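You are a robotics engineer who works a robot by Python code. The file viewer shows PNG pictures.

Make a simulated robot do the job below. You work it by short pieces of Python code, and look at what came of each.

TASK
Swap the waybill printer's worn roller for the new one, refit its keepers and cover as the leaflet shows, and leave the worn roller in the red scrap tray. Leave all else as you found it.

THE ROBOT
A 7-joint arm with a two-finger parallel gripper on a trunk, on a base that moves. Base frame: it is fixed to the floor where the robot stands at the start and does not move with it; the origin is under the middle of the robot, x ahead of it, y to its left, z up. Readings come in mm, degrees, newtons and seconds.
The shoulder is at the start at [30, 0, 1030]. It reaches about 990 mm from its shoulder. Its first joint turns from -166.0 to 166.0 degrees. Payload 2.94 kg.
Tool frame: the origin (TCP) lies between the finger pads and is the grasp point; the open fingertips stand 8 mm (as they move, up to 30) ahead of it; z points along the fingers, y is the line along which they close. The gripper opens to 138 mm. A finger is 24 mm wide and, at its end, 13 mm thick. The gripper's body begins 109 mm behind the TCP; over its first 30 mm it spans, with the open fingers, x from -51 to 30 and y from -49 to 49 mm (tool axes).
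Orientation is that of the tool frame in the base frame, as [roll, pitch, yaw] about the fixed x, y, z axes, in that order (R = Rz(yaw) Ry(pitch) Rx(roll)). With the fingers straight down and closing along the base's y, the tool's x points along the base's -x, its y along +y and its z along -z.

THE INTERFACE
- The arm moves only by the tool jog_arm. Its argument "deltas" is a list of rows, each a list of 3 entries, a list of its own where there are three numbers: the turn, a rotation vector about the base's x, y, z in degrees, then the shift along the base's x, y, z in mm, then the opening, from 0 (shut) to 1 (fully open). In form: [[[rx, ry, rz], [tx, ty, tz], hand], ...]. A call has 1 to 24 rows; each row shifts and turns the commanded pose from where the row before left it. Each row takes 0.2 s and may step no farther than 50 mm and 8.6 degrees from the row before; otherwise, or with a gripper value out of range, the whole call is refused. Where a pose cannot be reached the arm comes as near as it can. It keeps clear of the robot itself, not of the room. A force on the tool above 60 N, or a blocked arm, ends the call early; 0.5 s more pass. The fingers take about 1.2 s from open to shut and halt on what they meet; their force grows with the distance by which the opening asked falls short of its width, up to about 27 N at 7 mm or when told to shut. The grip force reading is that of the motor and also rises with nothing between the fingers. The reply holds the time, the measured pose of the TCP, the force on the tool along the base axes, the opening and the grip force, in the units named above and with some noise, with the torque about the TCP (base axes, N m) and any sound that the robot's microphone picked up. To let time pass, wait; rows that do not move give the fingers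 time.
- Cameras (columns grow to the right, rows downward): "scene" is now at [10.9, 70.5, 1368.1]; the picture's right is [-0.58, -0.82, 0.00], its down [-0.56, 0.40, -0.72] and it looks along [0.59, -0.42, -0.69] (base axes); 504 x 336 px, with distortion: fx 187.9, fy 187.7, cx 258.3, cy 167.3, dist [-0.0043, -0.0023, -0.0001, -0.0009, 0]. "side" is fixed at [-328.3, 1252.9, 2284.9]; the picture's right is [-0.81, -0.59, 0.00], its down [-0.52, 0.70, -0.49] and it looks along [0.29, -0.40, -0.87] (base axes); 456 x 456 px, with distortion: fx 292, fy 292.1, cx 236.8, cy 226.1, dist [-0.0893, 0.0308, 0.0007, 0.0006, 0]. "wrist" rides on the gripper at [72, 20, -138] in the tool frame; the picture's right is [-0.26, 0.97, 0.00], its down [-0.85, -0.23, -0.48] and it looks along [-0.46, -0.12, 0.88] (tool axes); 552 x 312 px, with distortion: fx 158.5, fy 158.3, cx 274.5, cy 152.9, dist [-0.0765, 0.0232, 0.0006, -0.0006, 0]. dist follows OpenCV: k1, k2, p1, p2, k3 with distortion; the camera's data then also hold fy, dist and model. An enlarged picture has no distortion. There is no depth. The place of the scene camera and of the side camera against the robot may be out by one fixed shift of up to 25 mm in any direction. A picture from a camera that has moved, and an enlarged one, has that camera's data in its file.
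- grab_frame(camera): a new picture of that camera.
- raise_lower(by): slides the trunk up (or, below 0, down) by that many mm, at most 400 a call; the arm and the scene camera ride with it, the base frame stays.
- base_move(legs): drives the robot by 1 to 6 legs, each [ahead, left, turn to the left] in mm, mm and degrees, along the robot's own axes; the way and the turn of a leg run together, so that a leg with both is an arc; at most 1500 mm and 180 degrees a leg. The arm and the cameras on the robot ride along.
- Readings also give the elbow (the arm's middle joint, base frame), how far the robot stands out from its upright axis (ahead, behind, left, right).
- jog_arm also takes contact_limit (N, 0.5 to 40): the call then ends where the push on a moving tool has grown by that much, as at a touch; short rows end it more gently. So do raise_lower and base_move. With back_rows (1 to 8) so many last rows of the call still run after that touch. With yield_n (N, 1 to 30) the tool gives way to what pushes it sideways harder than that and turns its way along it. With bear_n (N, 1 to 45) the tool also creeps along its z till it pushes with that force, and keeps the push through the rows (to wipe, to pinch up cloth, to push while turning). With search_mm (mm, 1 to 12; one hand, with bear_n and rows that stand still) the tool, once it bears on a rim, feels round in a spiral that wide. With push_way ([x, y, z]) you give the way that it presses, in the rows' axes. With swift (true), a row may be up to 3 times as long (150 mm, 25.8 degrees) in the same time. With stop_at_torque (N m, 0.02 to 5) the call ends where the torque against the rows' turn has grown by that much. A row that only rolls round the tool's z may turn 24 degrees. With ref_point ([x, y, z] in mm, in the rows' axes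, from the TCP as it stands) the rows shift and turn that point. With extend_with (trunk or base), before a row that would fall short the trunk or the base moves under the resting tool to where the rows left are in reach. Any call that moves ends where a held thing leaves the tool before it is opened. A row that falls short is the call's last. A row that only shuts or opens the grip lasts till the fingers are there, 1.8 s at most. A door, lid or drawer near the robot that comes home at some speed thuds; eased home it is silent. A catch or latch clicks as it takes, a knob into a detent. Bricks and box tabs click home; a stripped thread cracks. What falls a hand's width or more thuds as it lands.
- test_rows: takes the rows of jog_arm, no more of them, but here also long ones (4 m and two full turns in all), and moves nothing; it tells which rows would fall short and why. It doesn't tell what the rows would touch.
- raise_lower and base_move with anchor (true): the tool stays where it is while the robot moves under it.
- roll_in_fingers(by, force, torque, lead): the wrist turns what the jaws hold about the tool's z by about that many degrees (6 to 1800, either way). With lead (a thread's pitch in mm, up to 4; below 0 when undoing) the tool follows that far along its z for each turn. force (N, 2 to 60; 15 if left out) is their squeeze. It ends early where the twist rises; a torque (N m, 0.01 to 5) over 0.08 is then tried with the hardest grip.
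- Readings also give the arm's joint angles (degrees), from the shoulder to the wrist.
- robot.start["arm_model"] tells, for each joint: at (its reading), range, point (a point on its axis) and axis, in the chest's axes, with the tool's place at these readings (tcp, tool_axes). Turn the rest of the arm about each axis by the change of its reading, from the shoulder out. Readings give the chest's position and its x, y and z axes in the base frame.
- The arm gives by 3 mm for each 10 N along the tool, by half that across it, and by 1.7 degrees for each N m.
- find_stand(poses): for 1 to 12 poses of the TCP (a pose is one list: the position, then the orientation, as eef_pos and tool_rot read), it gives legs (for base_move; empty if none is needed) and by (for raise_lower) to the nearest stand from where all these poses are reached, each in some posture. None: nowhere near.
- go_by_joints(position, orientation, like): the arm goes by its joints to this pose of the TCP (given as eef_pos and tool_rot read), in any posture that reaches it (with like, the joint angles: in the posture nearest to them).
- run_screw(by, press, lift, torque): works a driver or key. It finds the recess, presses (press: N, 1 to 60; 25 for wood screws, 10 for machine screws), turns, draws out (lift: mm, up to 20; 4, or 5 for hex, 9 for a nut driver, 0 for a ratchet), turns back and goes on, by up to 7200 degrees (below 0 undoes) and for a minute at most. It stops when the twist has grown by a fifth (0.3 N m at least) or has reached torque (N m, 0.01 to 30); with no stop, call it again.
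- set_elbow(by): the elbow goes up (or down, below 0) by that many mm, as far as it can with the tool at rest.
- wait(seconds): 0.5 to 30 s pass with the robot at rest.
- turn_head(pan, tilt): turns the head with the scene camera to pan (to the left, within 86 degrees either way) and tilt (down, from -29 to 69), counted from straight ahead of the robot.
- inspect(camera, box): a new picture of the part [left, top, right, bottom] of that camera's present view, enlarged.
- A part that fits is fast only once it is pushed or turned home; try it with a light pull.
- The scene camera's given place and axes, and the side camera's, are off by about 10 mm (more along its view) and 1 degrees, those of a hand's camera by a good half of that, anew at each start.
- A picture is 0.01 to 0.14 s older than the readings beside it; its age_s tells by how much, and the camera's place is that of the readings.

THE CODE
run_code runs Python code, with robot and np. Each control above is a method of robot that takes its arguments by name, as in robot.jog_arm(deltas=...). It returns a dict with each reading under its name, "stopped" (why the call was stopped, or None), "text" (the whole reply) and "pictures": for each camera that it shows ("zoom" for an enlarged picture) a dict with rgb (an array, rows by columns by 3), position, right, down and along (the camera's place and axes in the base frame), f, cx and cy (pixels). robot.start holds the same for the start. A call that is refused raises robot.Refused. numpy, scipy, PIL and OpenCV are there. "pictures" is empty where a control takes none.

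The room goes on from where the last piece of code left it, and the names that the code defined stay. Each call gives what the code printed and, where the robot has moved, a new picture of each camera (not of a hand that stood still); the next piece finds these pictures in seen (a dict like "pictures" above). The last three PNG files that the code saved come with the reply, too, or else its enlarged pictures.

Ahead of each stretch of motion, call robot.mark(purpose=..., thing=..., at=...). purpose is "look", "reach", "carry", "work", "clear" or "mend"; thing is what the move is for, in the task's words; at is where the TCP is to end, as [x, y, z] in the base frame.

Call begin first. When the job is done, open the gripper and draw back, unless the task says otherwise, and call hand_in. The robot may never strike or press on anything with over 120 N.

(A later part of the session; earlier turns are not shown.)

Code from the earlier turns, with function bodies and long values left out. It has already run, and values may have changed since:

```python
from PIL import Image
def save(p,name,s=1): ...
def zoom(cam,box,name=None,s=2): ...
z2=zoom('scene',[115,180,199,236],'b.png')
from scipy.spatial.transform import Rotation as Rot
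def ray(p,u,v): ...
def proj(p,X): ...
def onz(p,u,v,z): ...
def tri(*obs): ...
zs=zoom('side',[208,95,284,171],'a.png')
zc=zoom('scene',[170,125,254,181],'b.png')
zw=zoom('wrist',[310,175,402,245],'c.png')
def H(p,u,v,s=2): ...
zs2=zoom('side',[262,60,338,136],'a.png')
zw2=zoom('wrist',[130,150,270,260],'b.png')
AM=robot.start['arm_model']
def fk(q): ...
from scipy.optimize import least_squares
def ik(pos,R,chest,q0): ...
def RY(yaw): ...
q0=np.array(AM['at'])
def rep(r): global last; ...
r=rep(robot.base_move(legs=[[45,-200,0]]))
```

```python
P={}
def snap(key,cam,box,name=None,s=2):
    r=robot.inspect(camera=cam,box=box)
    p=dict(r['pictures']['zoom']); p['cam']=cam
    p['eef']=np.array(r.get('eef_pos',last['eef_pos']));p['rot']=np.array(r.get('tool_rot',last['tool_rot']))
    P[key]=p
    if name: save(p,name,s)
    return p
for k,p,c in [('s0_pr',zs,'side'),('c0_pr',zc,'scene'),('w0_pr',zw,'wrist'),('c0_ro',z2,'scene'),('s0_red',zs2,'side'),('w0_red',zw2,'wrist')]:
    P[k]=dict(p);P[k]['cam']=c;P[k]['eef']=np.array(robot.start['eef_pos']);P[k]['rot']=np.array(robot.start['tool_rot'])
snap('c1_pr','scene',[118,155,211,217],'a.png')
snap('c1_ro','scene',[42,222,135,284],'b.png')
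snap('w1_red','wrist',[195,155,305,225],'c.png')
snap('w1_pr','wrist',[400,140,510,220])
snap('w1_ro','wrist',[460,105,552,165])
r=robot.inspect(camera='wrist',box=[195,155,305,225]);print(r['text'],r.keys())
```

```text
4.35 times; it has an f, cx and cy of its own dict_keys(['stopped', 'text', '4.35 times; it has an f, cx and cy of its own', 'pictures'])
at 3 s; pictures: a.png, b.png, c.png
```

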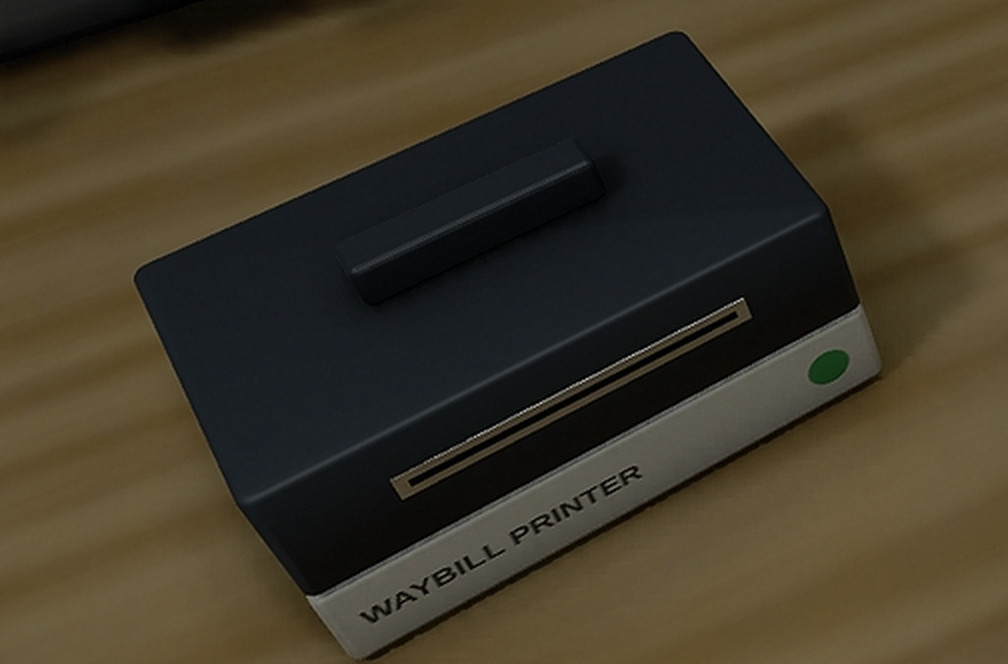

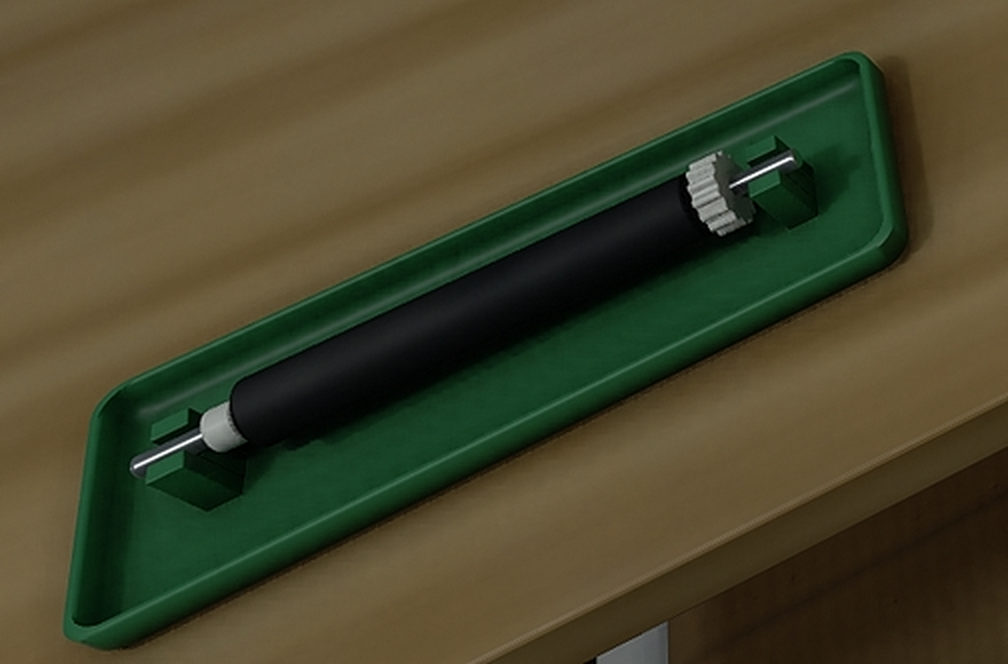

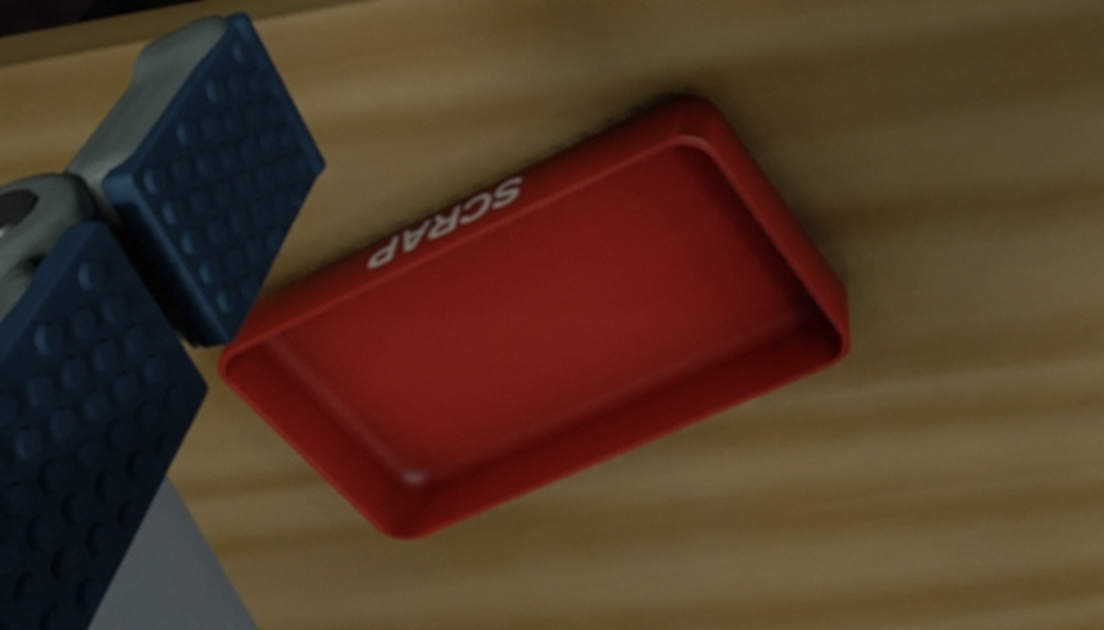

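```python
c0=P['c0_pr'];c1=P['c1_pr']
for k,a,b in [('green',(783,437),(828,367)),('slotL',(437,499),(390,479)),('slotR',(731,353),(744,298)),('FL',(323,506),(246,503)),('FR',(805,270),(828,207)),('BL',(161,322),(133,271)),('BR',(622,121),(682,28)),('hFL',(386,314),(354,271)),('hFR',(586,224),(595,163)),('FRbot',(824,453),(884,374))]:
    print(k,tri(H(c0,*a),H(c1,*b)))
print('roller',tri(H(P['c0_ro'],198,438),H(P['c1_ro'],133,469)),tri(H(P['c0_ro'],742,196),H(P['c1_ro'],798,157)))
print('red BL',tri(H(P['w0_red'],712,368),H(P['w1_red'],851,352)))
print([onz(*H(P['w1_red'],u,v),815) for u,v in [(851,352),(697,130),(216,365),(400,544)]])

def Rof(rot): return Rot.from_euler('xyz',rot,degrees=True)
CMD={'p':np.array(last['eef_pos']),'R':Rof(last['tool_rot']),'h':1.0}
def plan(wps,vmax=45,rmax=8.0,ease=True,start=None):
    """wps: list of (pos, yaw or Rotation or None, hand or None); rows along a corner-rounded path"""
    st=start or CMD
    ps=[st['p']];Rs=[st['R']];hs=[st['h']]
    for p,y,h in wps:
        ps.append(np.array(p,float))
        Rs.append(Rs[-1] if y is None else (y if isinstance(y,Rot) else Rof([180,0,y])))
        hs.append(hs[-1] if h is None else h)
    L=[max(np.linalg.norm(ps[i+1]-ps[i])/vmax,np.degrees((Rs[i+1]*Rs[i].inv()).magnitude())/rmax,1e-3) for i in range(len(wps))]
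    cum=np.r_[0,np.cumsum(L)];T=cum[-1]
    n=int(np.ceil(T+(1.2 if ease else 0)))
    w=np.ones(n)
    if ease and n>=3: w[0]=0.5;w[-1]=0.35
    s=np.cumsum(w)/w.sum()*T
    rows=[];pp=ps[0];Rp=Rs[0]
    for x in s:
        i=min(np.searchsorted(cum,x-1e-9,side='right')-1,len(wps)-1);a=min((x-cum[i])/L[i],1)
        p=ps[i]+a*(ps[i+1]-ps[i]);R=Rot.from_rotvec(a*(Rs[i+1]*Rs[i].inv()).as_rotvec())*Rs[i]
        h=hs[i]+a*(hs[i+1]-hs[i])
        rows.append([np.degrees((R*Rp.inv()).as_rotvec()).tolist(),(p-pp).tolist(),float(np.clip(h,0,1))]);pp=p;Rp=R
    return rows,{'p':ps[-1],'R':Rs[-1],'h':hs[-1]}
def go(wps,vmax=45,rmax=8.0,ease=True,**kw):
    rows,end=plan(wps,vmax,rmax,ease)
    assert len(rows)<=24,len(rows)
    r=rep(robot.jog_arm(deltas=rows,**kw))
    CMD.update(end)
    if r['stopped']:
        print(r['text']);CMD['p']=np.array(r['eef_pos'])
    else:
        extra=[l for l in r['text'].split('\n') if not any(l.startswith(k) for k in ['t:','eef_pos','tool_rot','wrist_force','moment','opening','grip_force','joint angles','elbow','trunk travel','robot x','stands out','chest','head pan'])]
        if extra: print(extra)
    print('  err',np.array(r['eef_pos'])-CMD['p'],np.round(np.degrees((Rof(r['tool_rot'])*CMD['R'].inv()).as_rotvec()),2).tolist(),'q',r['joint angles'],'chest z',r['chest position'][2])
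    return r
rows,_=plan([((520,-230,1000),274,0.6),((595,-120,970),274,0.45)])
print(len(rows),robot.test_rows(deltas=rows)['text'])
```

```text
green (array([ 568.3, -203.2,  816.6]), [0.4, 0.4])
slotL (array([557.1, -70.6, 866.5]), [0.4, 0.4])
slotR (array([ 565.3, -185.3,  867.8]), [0.4, 0.4])
FL (array([558.2, -35.6, 881.4]), [0.8, 0.8])
FR (array([ 572.7, -221.2,  883.7]), [0.4, 0.4])
BL (array([676.2, -24.9, 883.5]), [0.5, 0.5])
BR (array([ 694.7, -212.1,  882.6]), [0.9, 0.9])
hFL (array([617.4, -85.4, 897.6]), [0.3, 0.3])
hFR (array([ 622.1, -162.7,  898.5]), [0.8, 0.8])
FRbot (array([ 571.5, -221.1,  796.9]), [0.2, 0.2])
roller (array([533.8, 221.1, 814.2]), [0.4, 0.4]) (array([530.5,  67.7, 813.5]), [0.3, 0.3])
red BL (array([ 519.4, -528.1,  808.2]), [0.0, 0.0])
[array([ 513.1, -526.9,  815. ]), array([ 413.5, -551.1,  815. ]), array([ 463.1, -735.4,  815. ]), array([ 561.3, -709.3,  815. ])]
16 every row is in reach
at 3 s; pictures: scene, wrist, side
```

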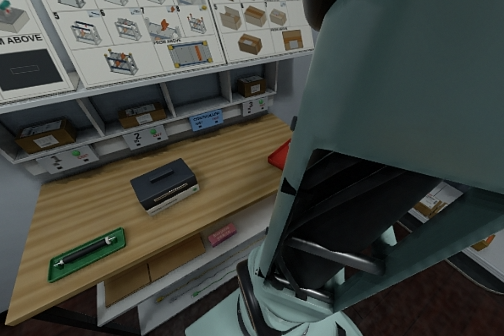

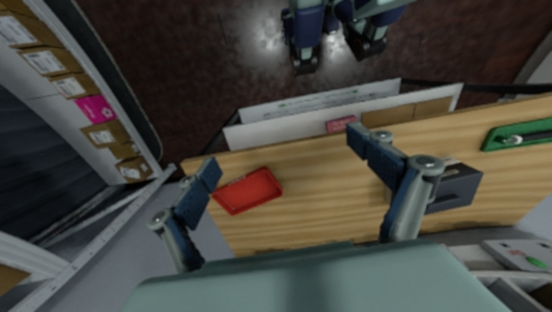

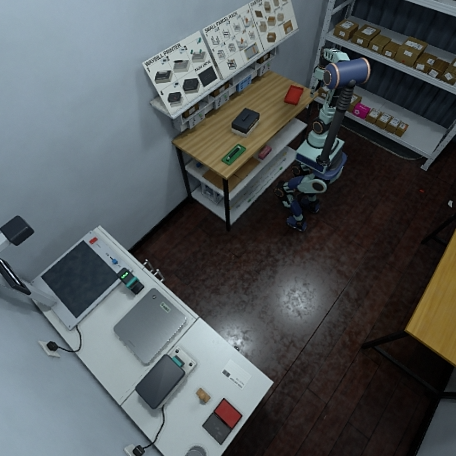

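```python
robot.mark(purpose='reach',thing='printer cover',at=[605,-122,888])
go([((520,-210,1000),255,0.65)])
snap('w2','wrist',[140,20,440,250],'a.png')
```

```text
t 5.6 pos [518.7, -210.6, 998.4] rot [179.9, 0.2, -105.0] F [-0.7, -0.3, 0.3] M [-0.02, -0.01, 0.01] open 89.3 grip 0.1 stop None
["joints allow a turn about the tool's z of: [300.0, -100.0]"]
  err [-1.3 -0.6 -1.6] [0.22, 0.04, 0.0] q [-11.6, 12.4, -14.2, 100.6, 3.4, 67.4, -78.5] chest z 1029.2
at 6 s; pictures: scene, wrist, side, a.png
```

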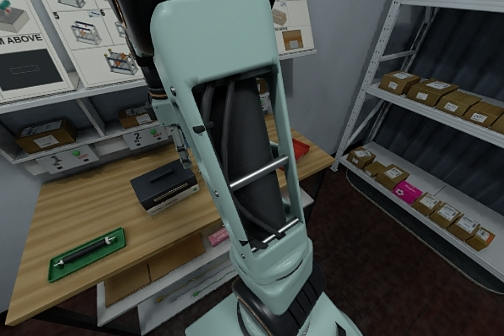

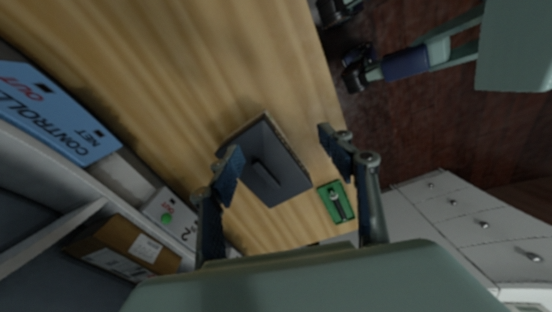

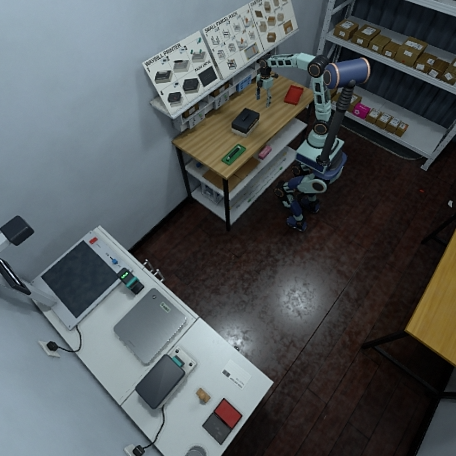

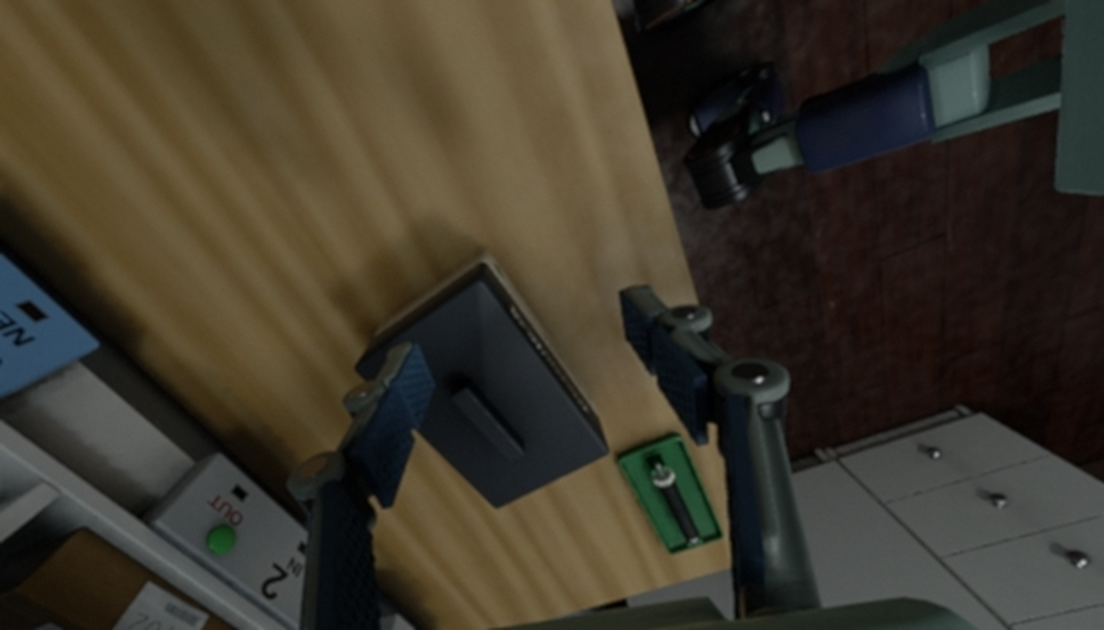

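```python
snap('w2_pr','wrist',[195,105,335,215],'a.png',3)
snap('w2_ro','wrist',[295,172,390,228],'b.png',2)
snap('s2','side',[222,62,298,138],'c.png',2)
print({a:b for a,b in P['w2_pr'].items() if a!='rgb'})
```

```text
{'position': array([ 481.4, -274.8, 1137.2]), 'right': array([-0.9,  0.5,  0. ]), 'down': array([0.4, 0.8, 0.5]), 'along': array([ 0.2,  0.4, -0.9]), 'f': 440.7, 'cx': 303.6, 'cy': 136.6, 'age_s': 0.124, 'cam': 'wrist', 'eef': array([ 518.7, -210.6,  998.4]), 'rot': array([ 179.9,    0.2, -105. ])}
at 6 s; pictures: a.png, b.png, c.png
```

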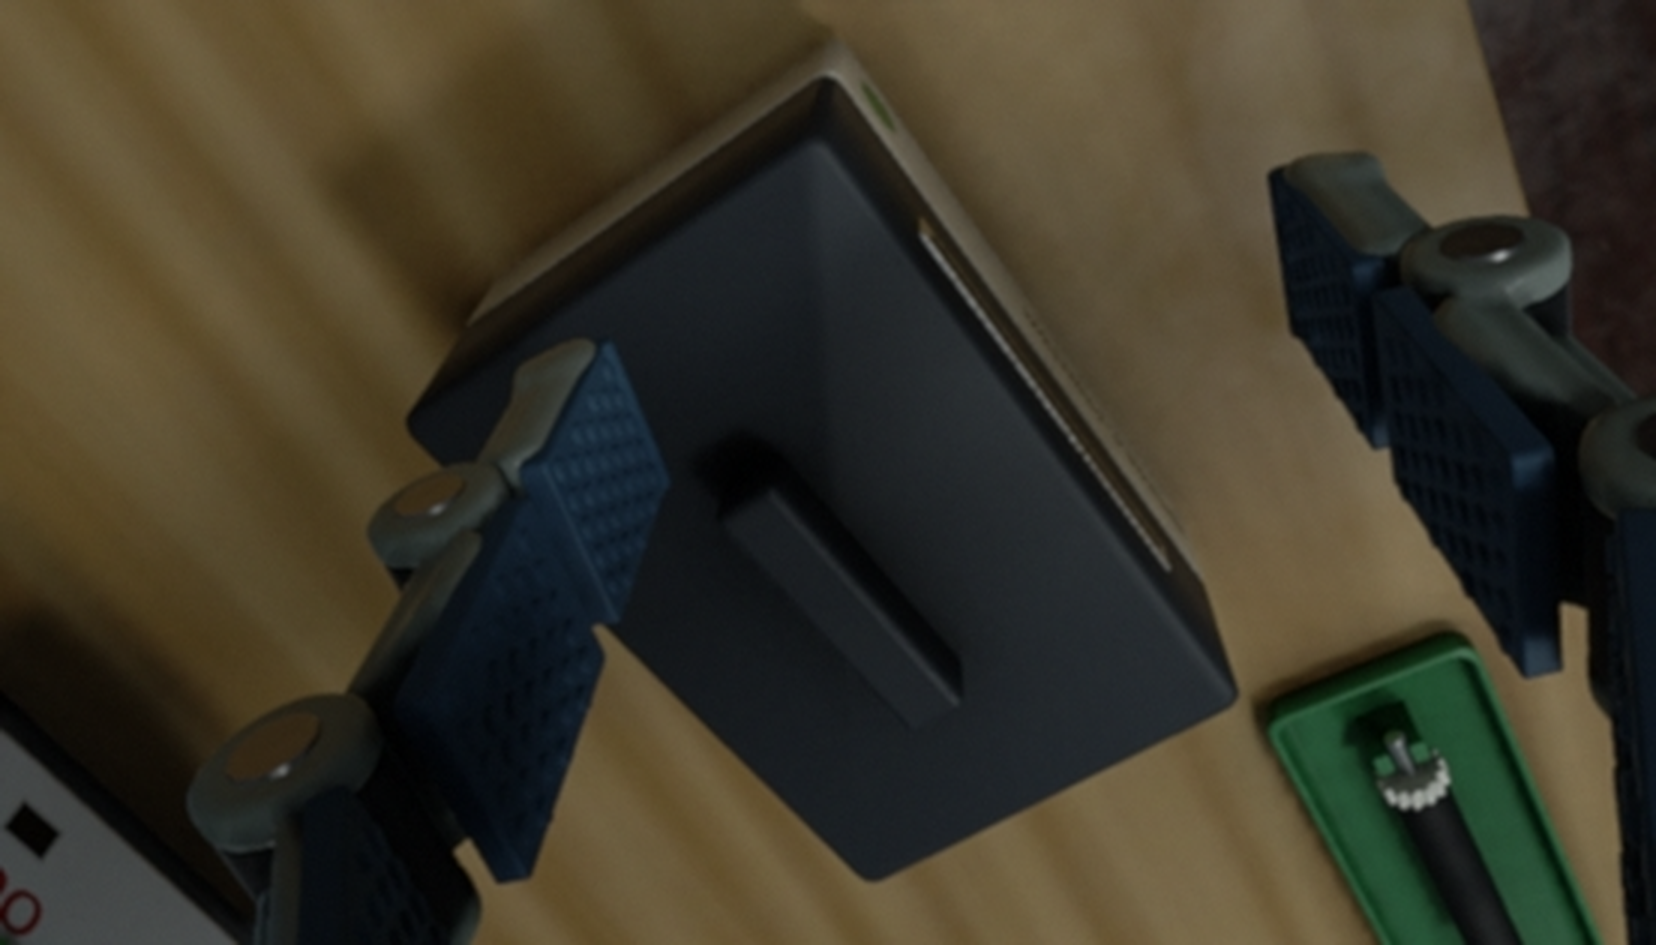

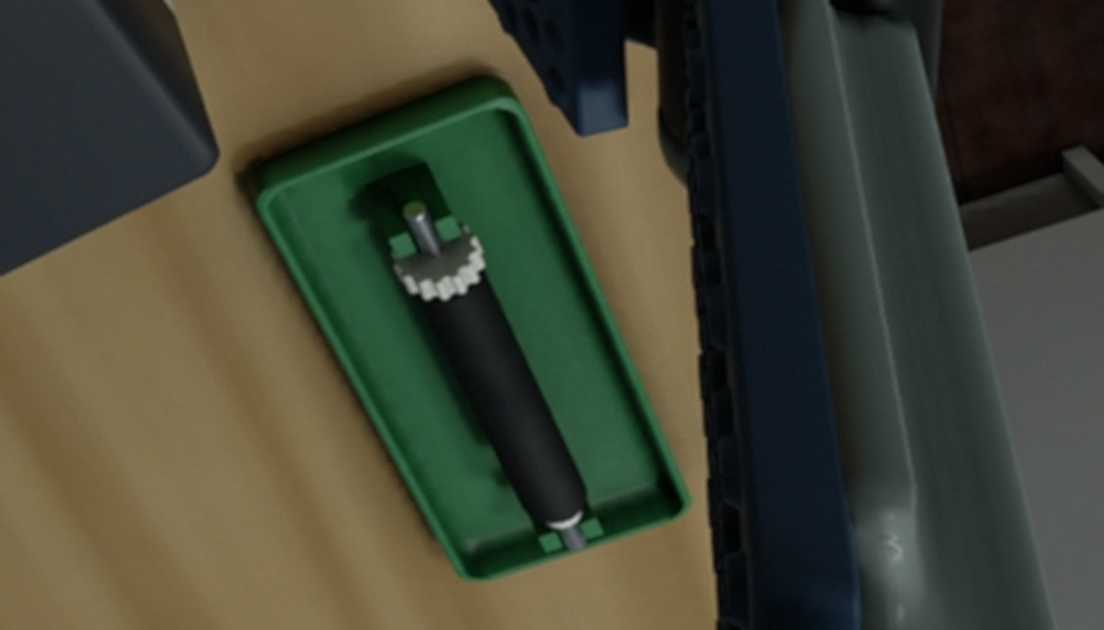

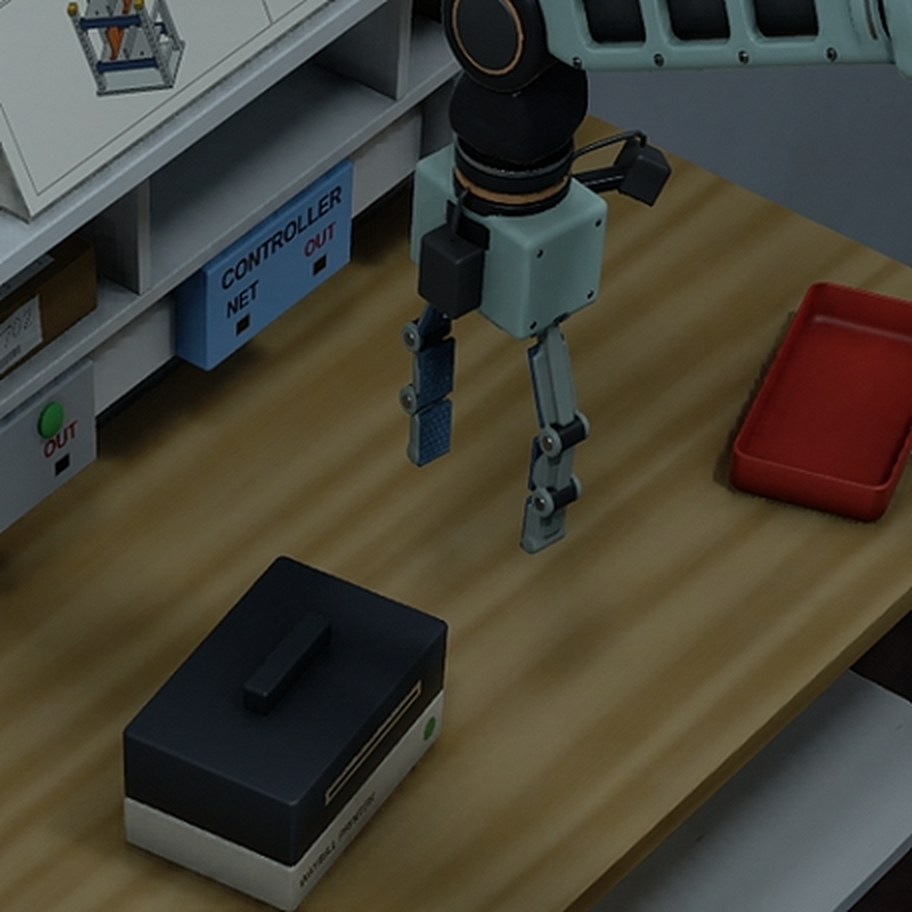

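```python
w0=P['w0_pr'];w2=P['w2_pr']
for k,a,b in [('FR',(297,379),(820,141)),('BR',(348,584),(402,421)),('hFR',(502,488),(775,487)),('hFL',(745,438),(962,701)),('slotR',(381,312),(922,234)),('slotL',(738,226),(1168,571)),('green',(282,212),(879,107))]:
    print(k,tri(H(w0,*a),H(w2,*b,3)))
print([onz(*H(w2,u,v,3),875) for u,v in [(820,141),(402,421),(872,887),(1241,700)]])
print(tri(H(P['c1_ro'],798,157),H(P['w2_ro'],414,210)),onz(*H(P['w2_ro'],414,210),805))
```

```text
FR (array([ 539.3, -212.2,  867.7]), [1.1, 1.1])
BR (array([ 659.9, -204.7,  866.2]), [0.7, 0.7])
hFR (array([ 586.3, -154.9,  885.6]), [0.4, 0.4])
hFL (array([580.4, -79.6, 885.7]), [0.6, 0.6])
slotR (array([ 534. , -178.8,  852.4]), [0.7, 0.7])
slotL (array([525.3, -64.6, 851.4]), [0.4, 0.4])
green (array([ 535.7, -197. ,  801. ]), [1.0, 1.0])
[array([ 537.6, -214.9,  875. ]), array([ 654. , -207.6,  875. ]), array([639.1, -26. , 875. ]), array([522.6, -36.3, 875. ])]
(array([500.6,  50.7, 834.6]), [11.0, 11.0]) [496.2  67.4 805. ]
at 6 s; pictures: none, as the robot has not moved
```

```python
go([((593,-117,948),274.6,0.33)])
snap('w3','wrist',[150,40,400,250],'a.png',3)
snap('s3','side',[212,72,288,148],'b.png',2)
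```

```text
t 7.0 pos [592.9, -117.0, 947.0] rot [179.7, 0.0, -85.4] F [0.4, 0.3, 0.5] M [0.01, 0.03, 0.01] open 45.3 grip 0.1 stop None
["joints allow a turn about the tool's z of: [300.0, -90.0]"]
  err [-0.1  0.  -1. ] [-0.02, 0.3, -0.0] q [-14.8, 27.4, -7.0, 87.5, 3.6, 65.6, -87.5] chest z 1029.2
at 7 s; pictures: scene, wrist, side, a.png, b.png
```

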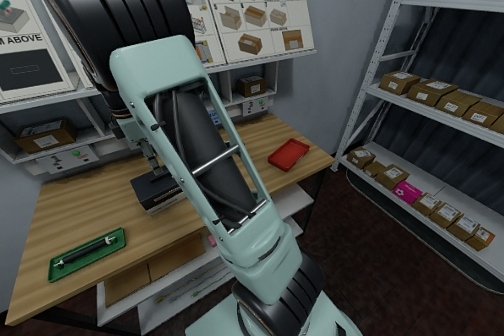

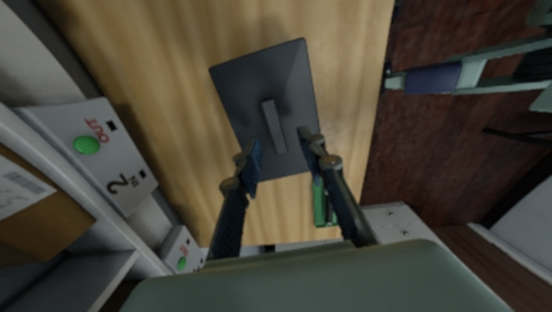

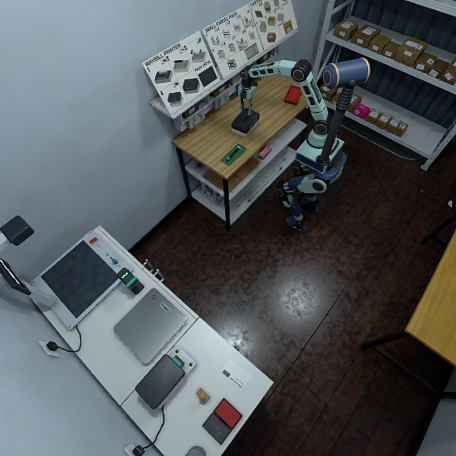

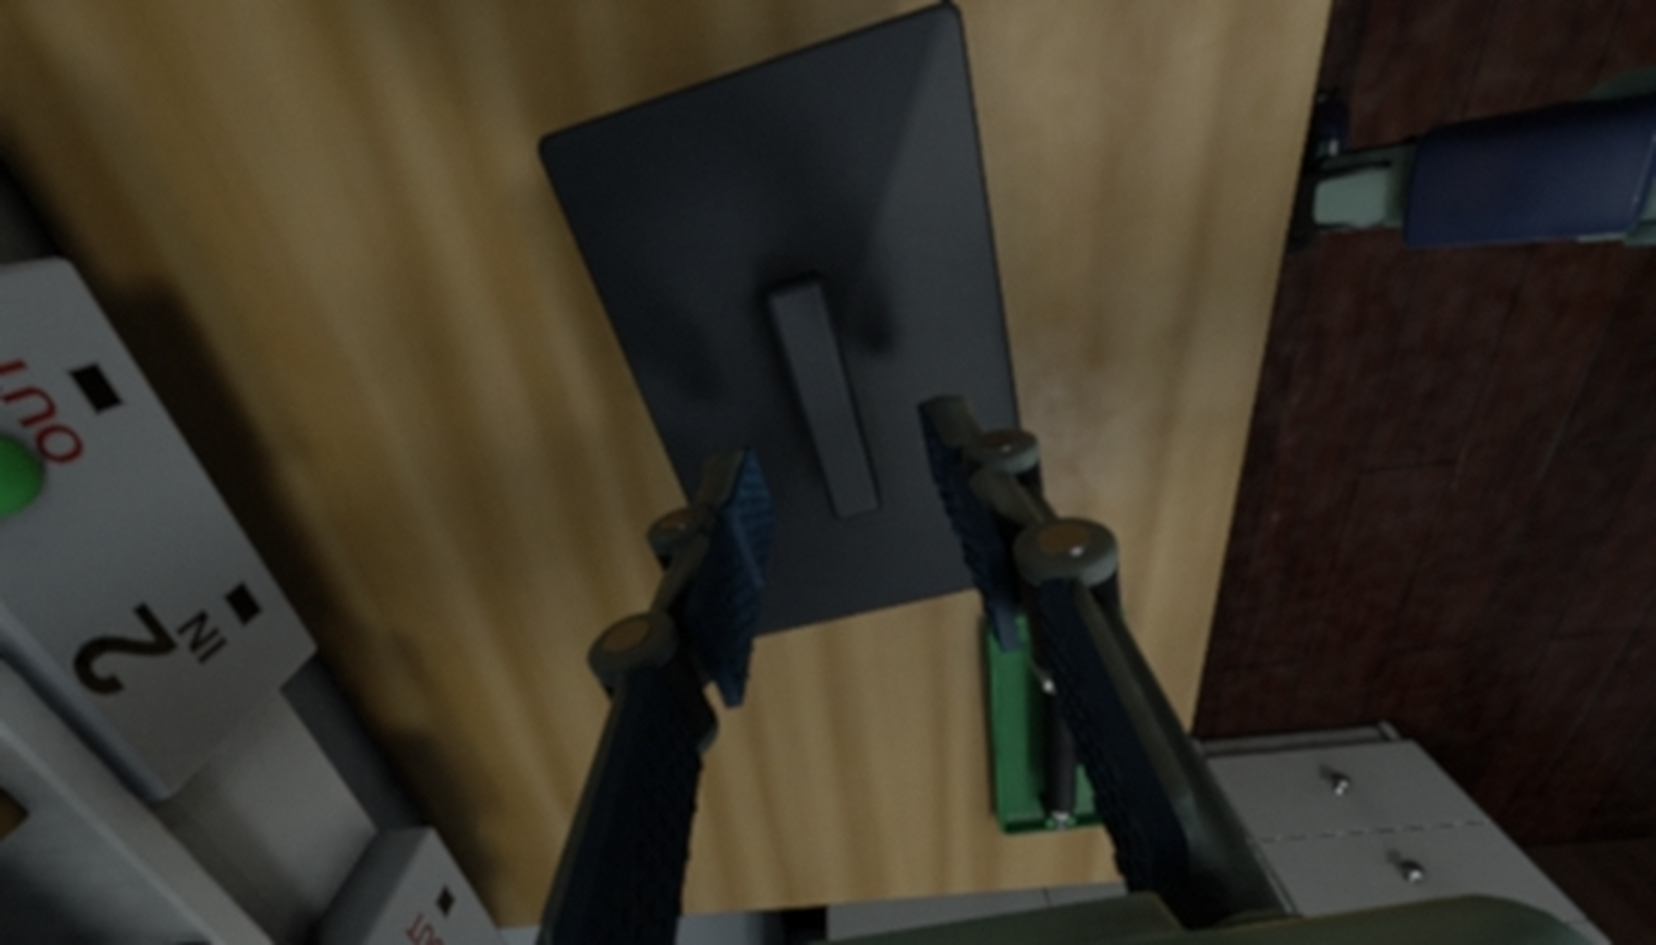

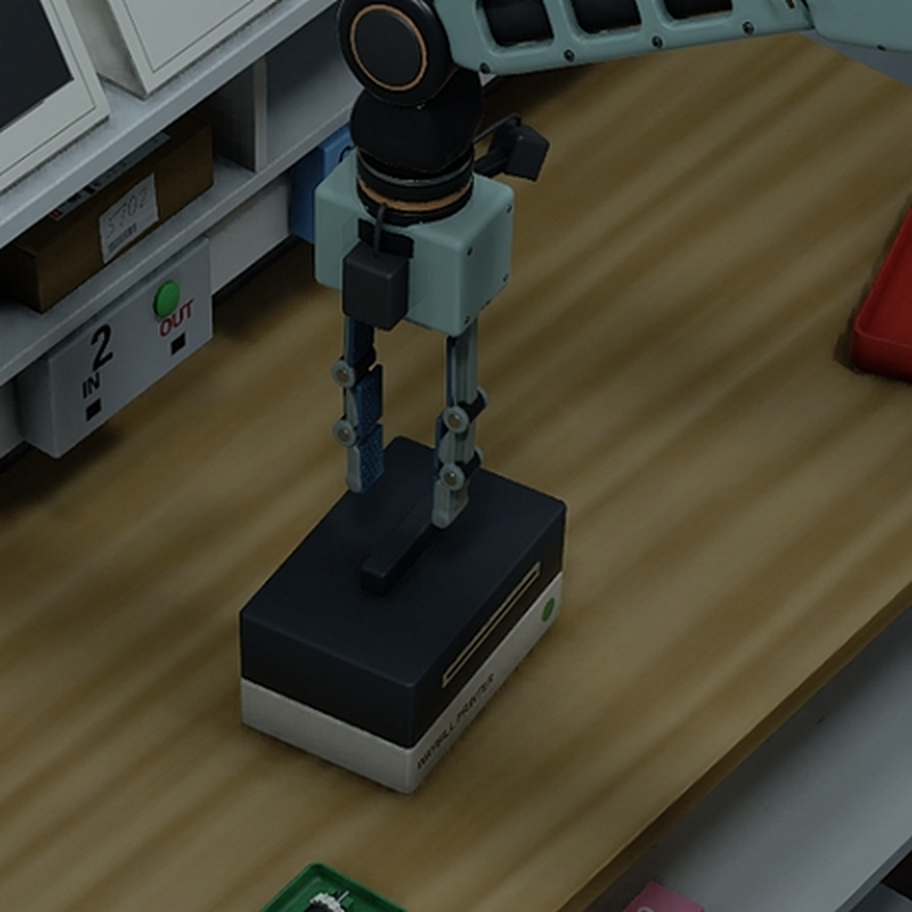

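```python
from PIL import ImageDraw
def show(p,name,s=3,gamma=0.6,crop=None,pts=None,lines=None,grid=True):
    a=np.asarray(p['rgb']).astype(float)/255
    a=(np.clip(a,0,1)**gamma*255).astype(np.uint8)
    im=Image.fromarray(a)
    x0,y0=(0,0)
    if crop: im=im.crop(crop);x0,y0=crop[:2]
    im=im.resize((int(im.width*s),int(im.height*s)),Image.BICUBIC)
    d=ImageDraw.Draw(im)
    T=lambda u,v:((u-x0+.5)*s-.5,(v-y0+.5)*s-.5)
    if pts is not None:
        for u,v in pts:
            x,y=T(u,v);d.line([x-5,y,x+5,y],fill=(255,0,0));d.line([x,y-5,x,y+5],fill=(255,0,0))
    if lines is not None:
        for L in lines: d.line([T(u,v) for u,v in L],fill=(255,255,0))
    im.save(name)
snap('w3_f','wrist',[232,112,330,168]);show(P['w3_f'],'a.png',3)
snap('w3_c','wrist',[200,30,330,190]);show(P['w3_c'],'b.png',3)
show(P['w2_pr'],'c.png',3)
snap('w3_box','wrist',[60,95,180,225])
snap('c3_pr','scene',[118,135,211,217])
```

```text
at 7 s; pictures: a.png, b.png, c.png
```

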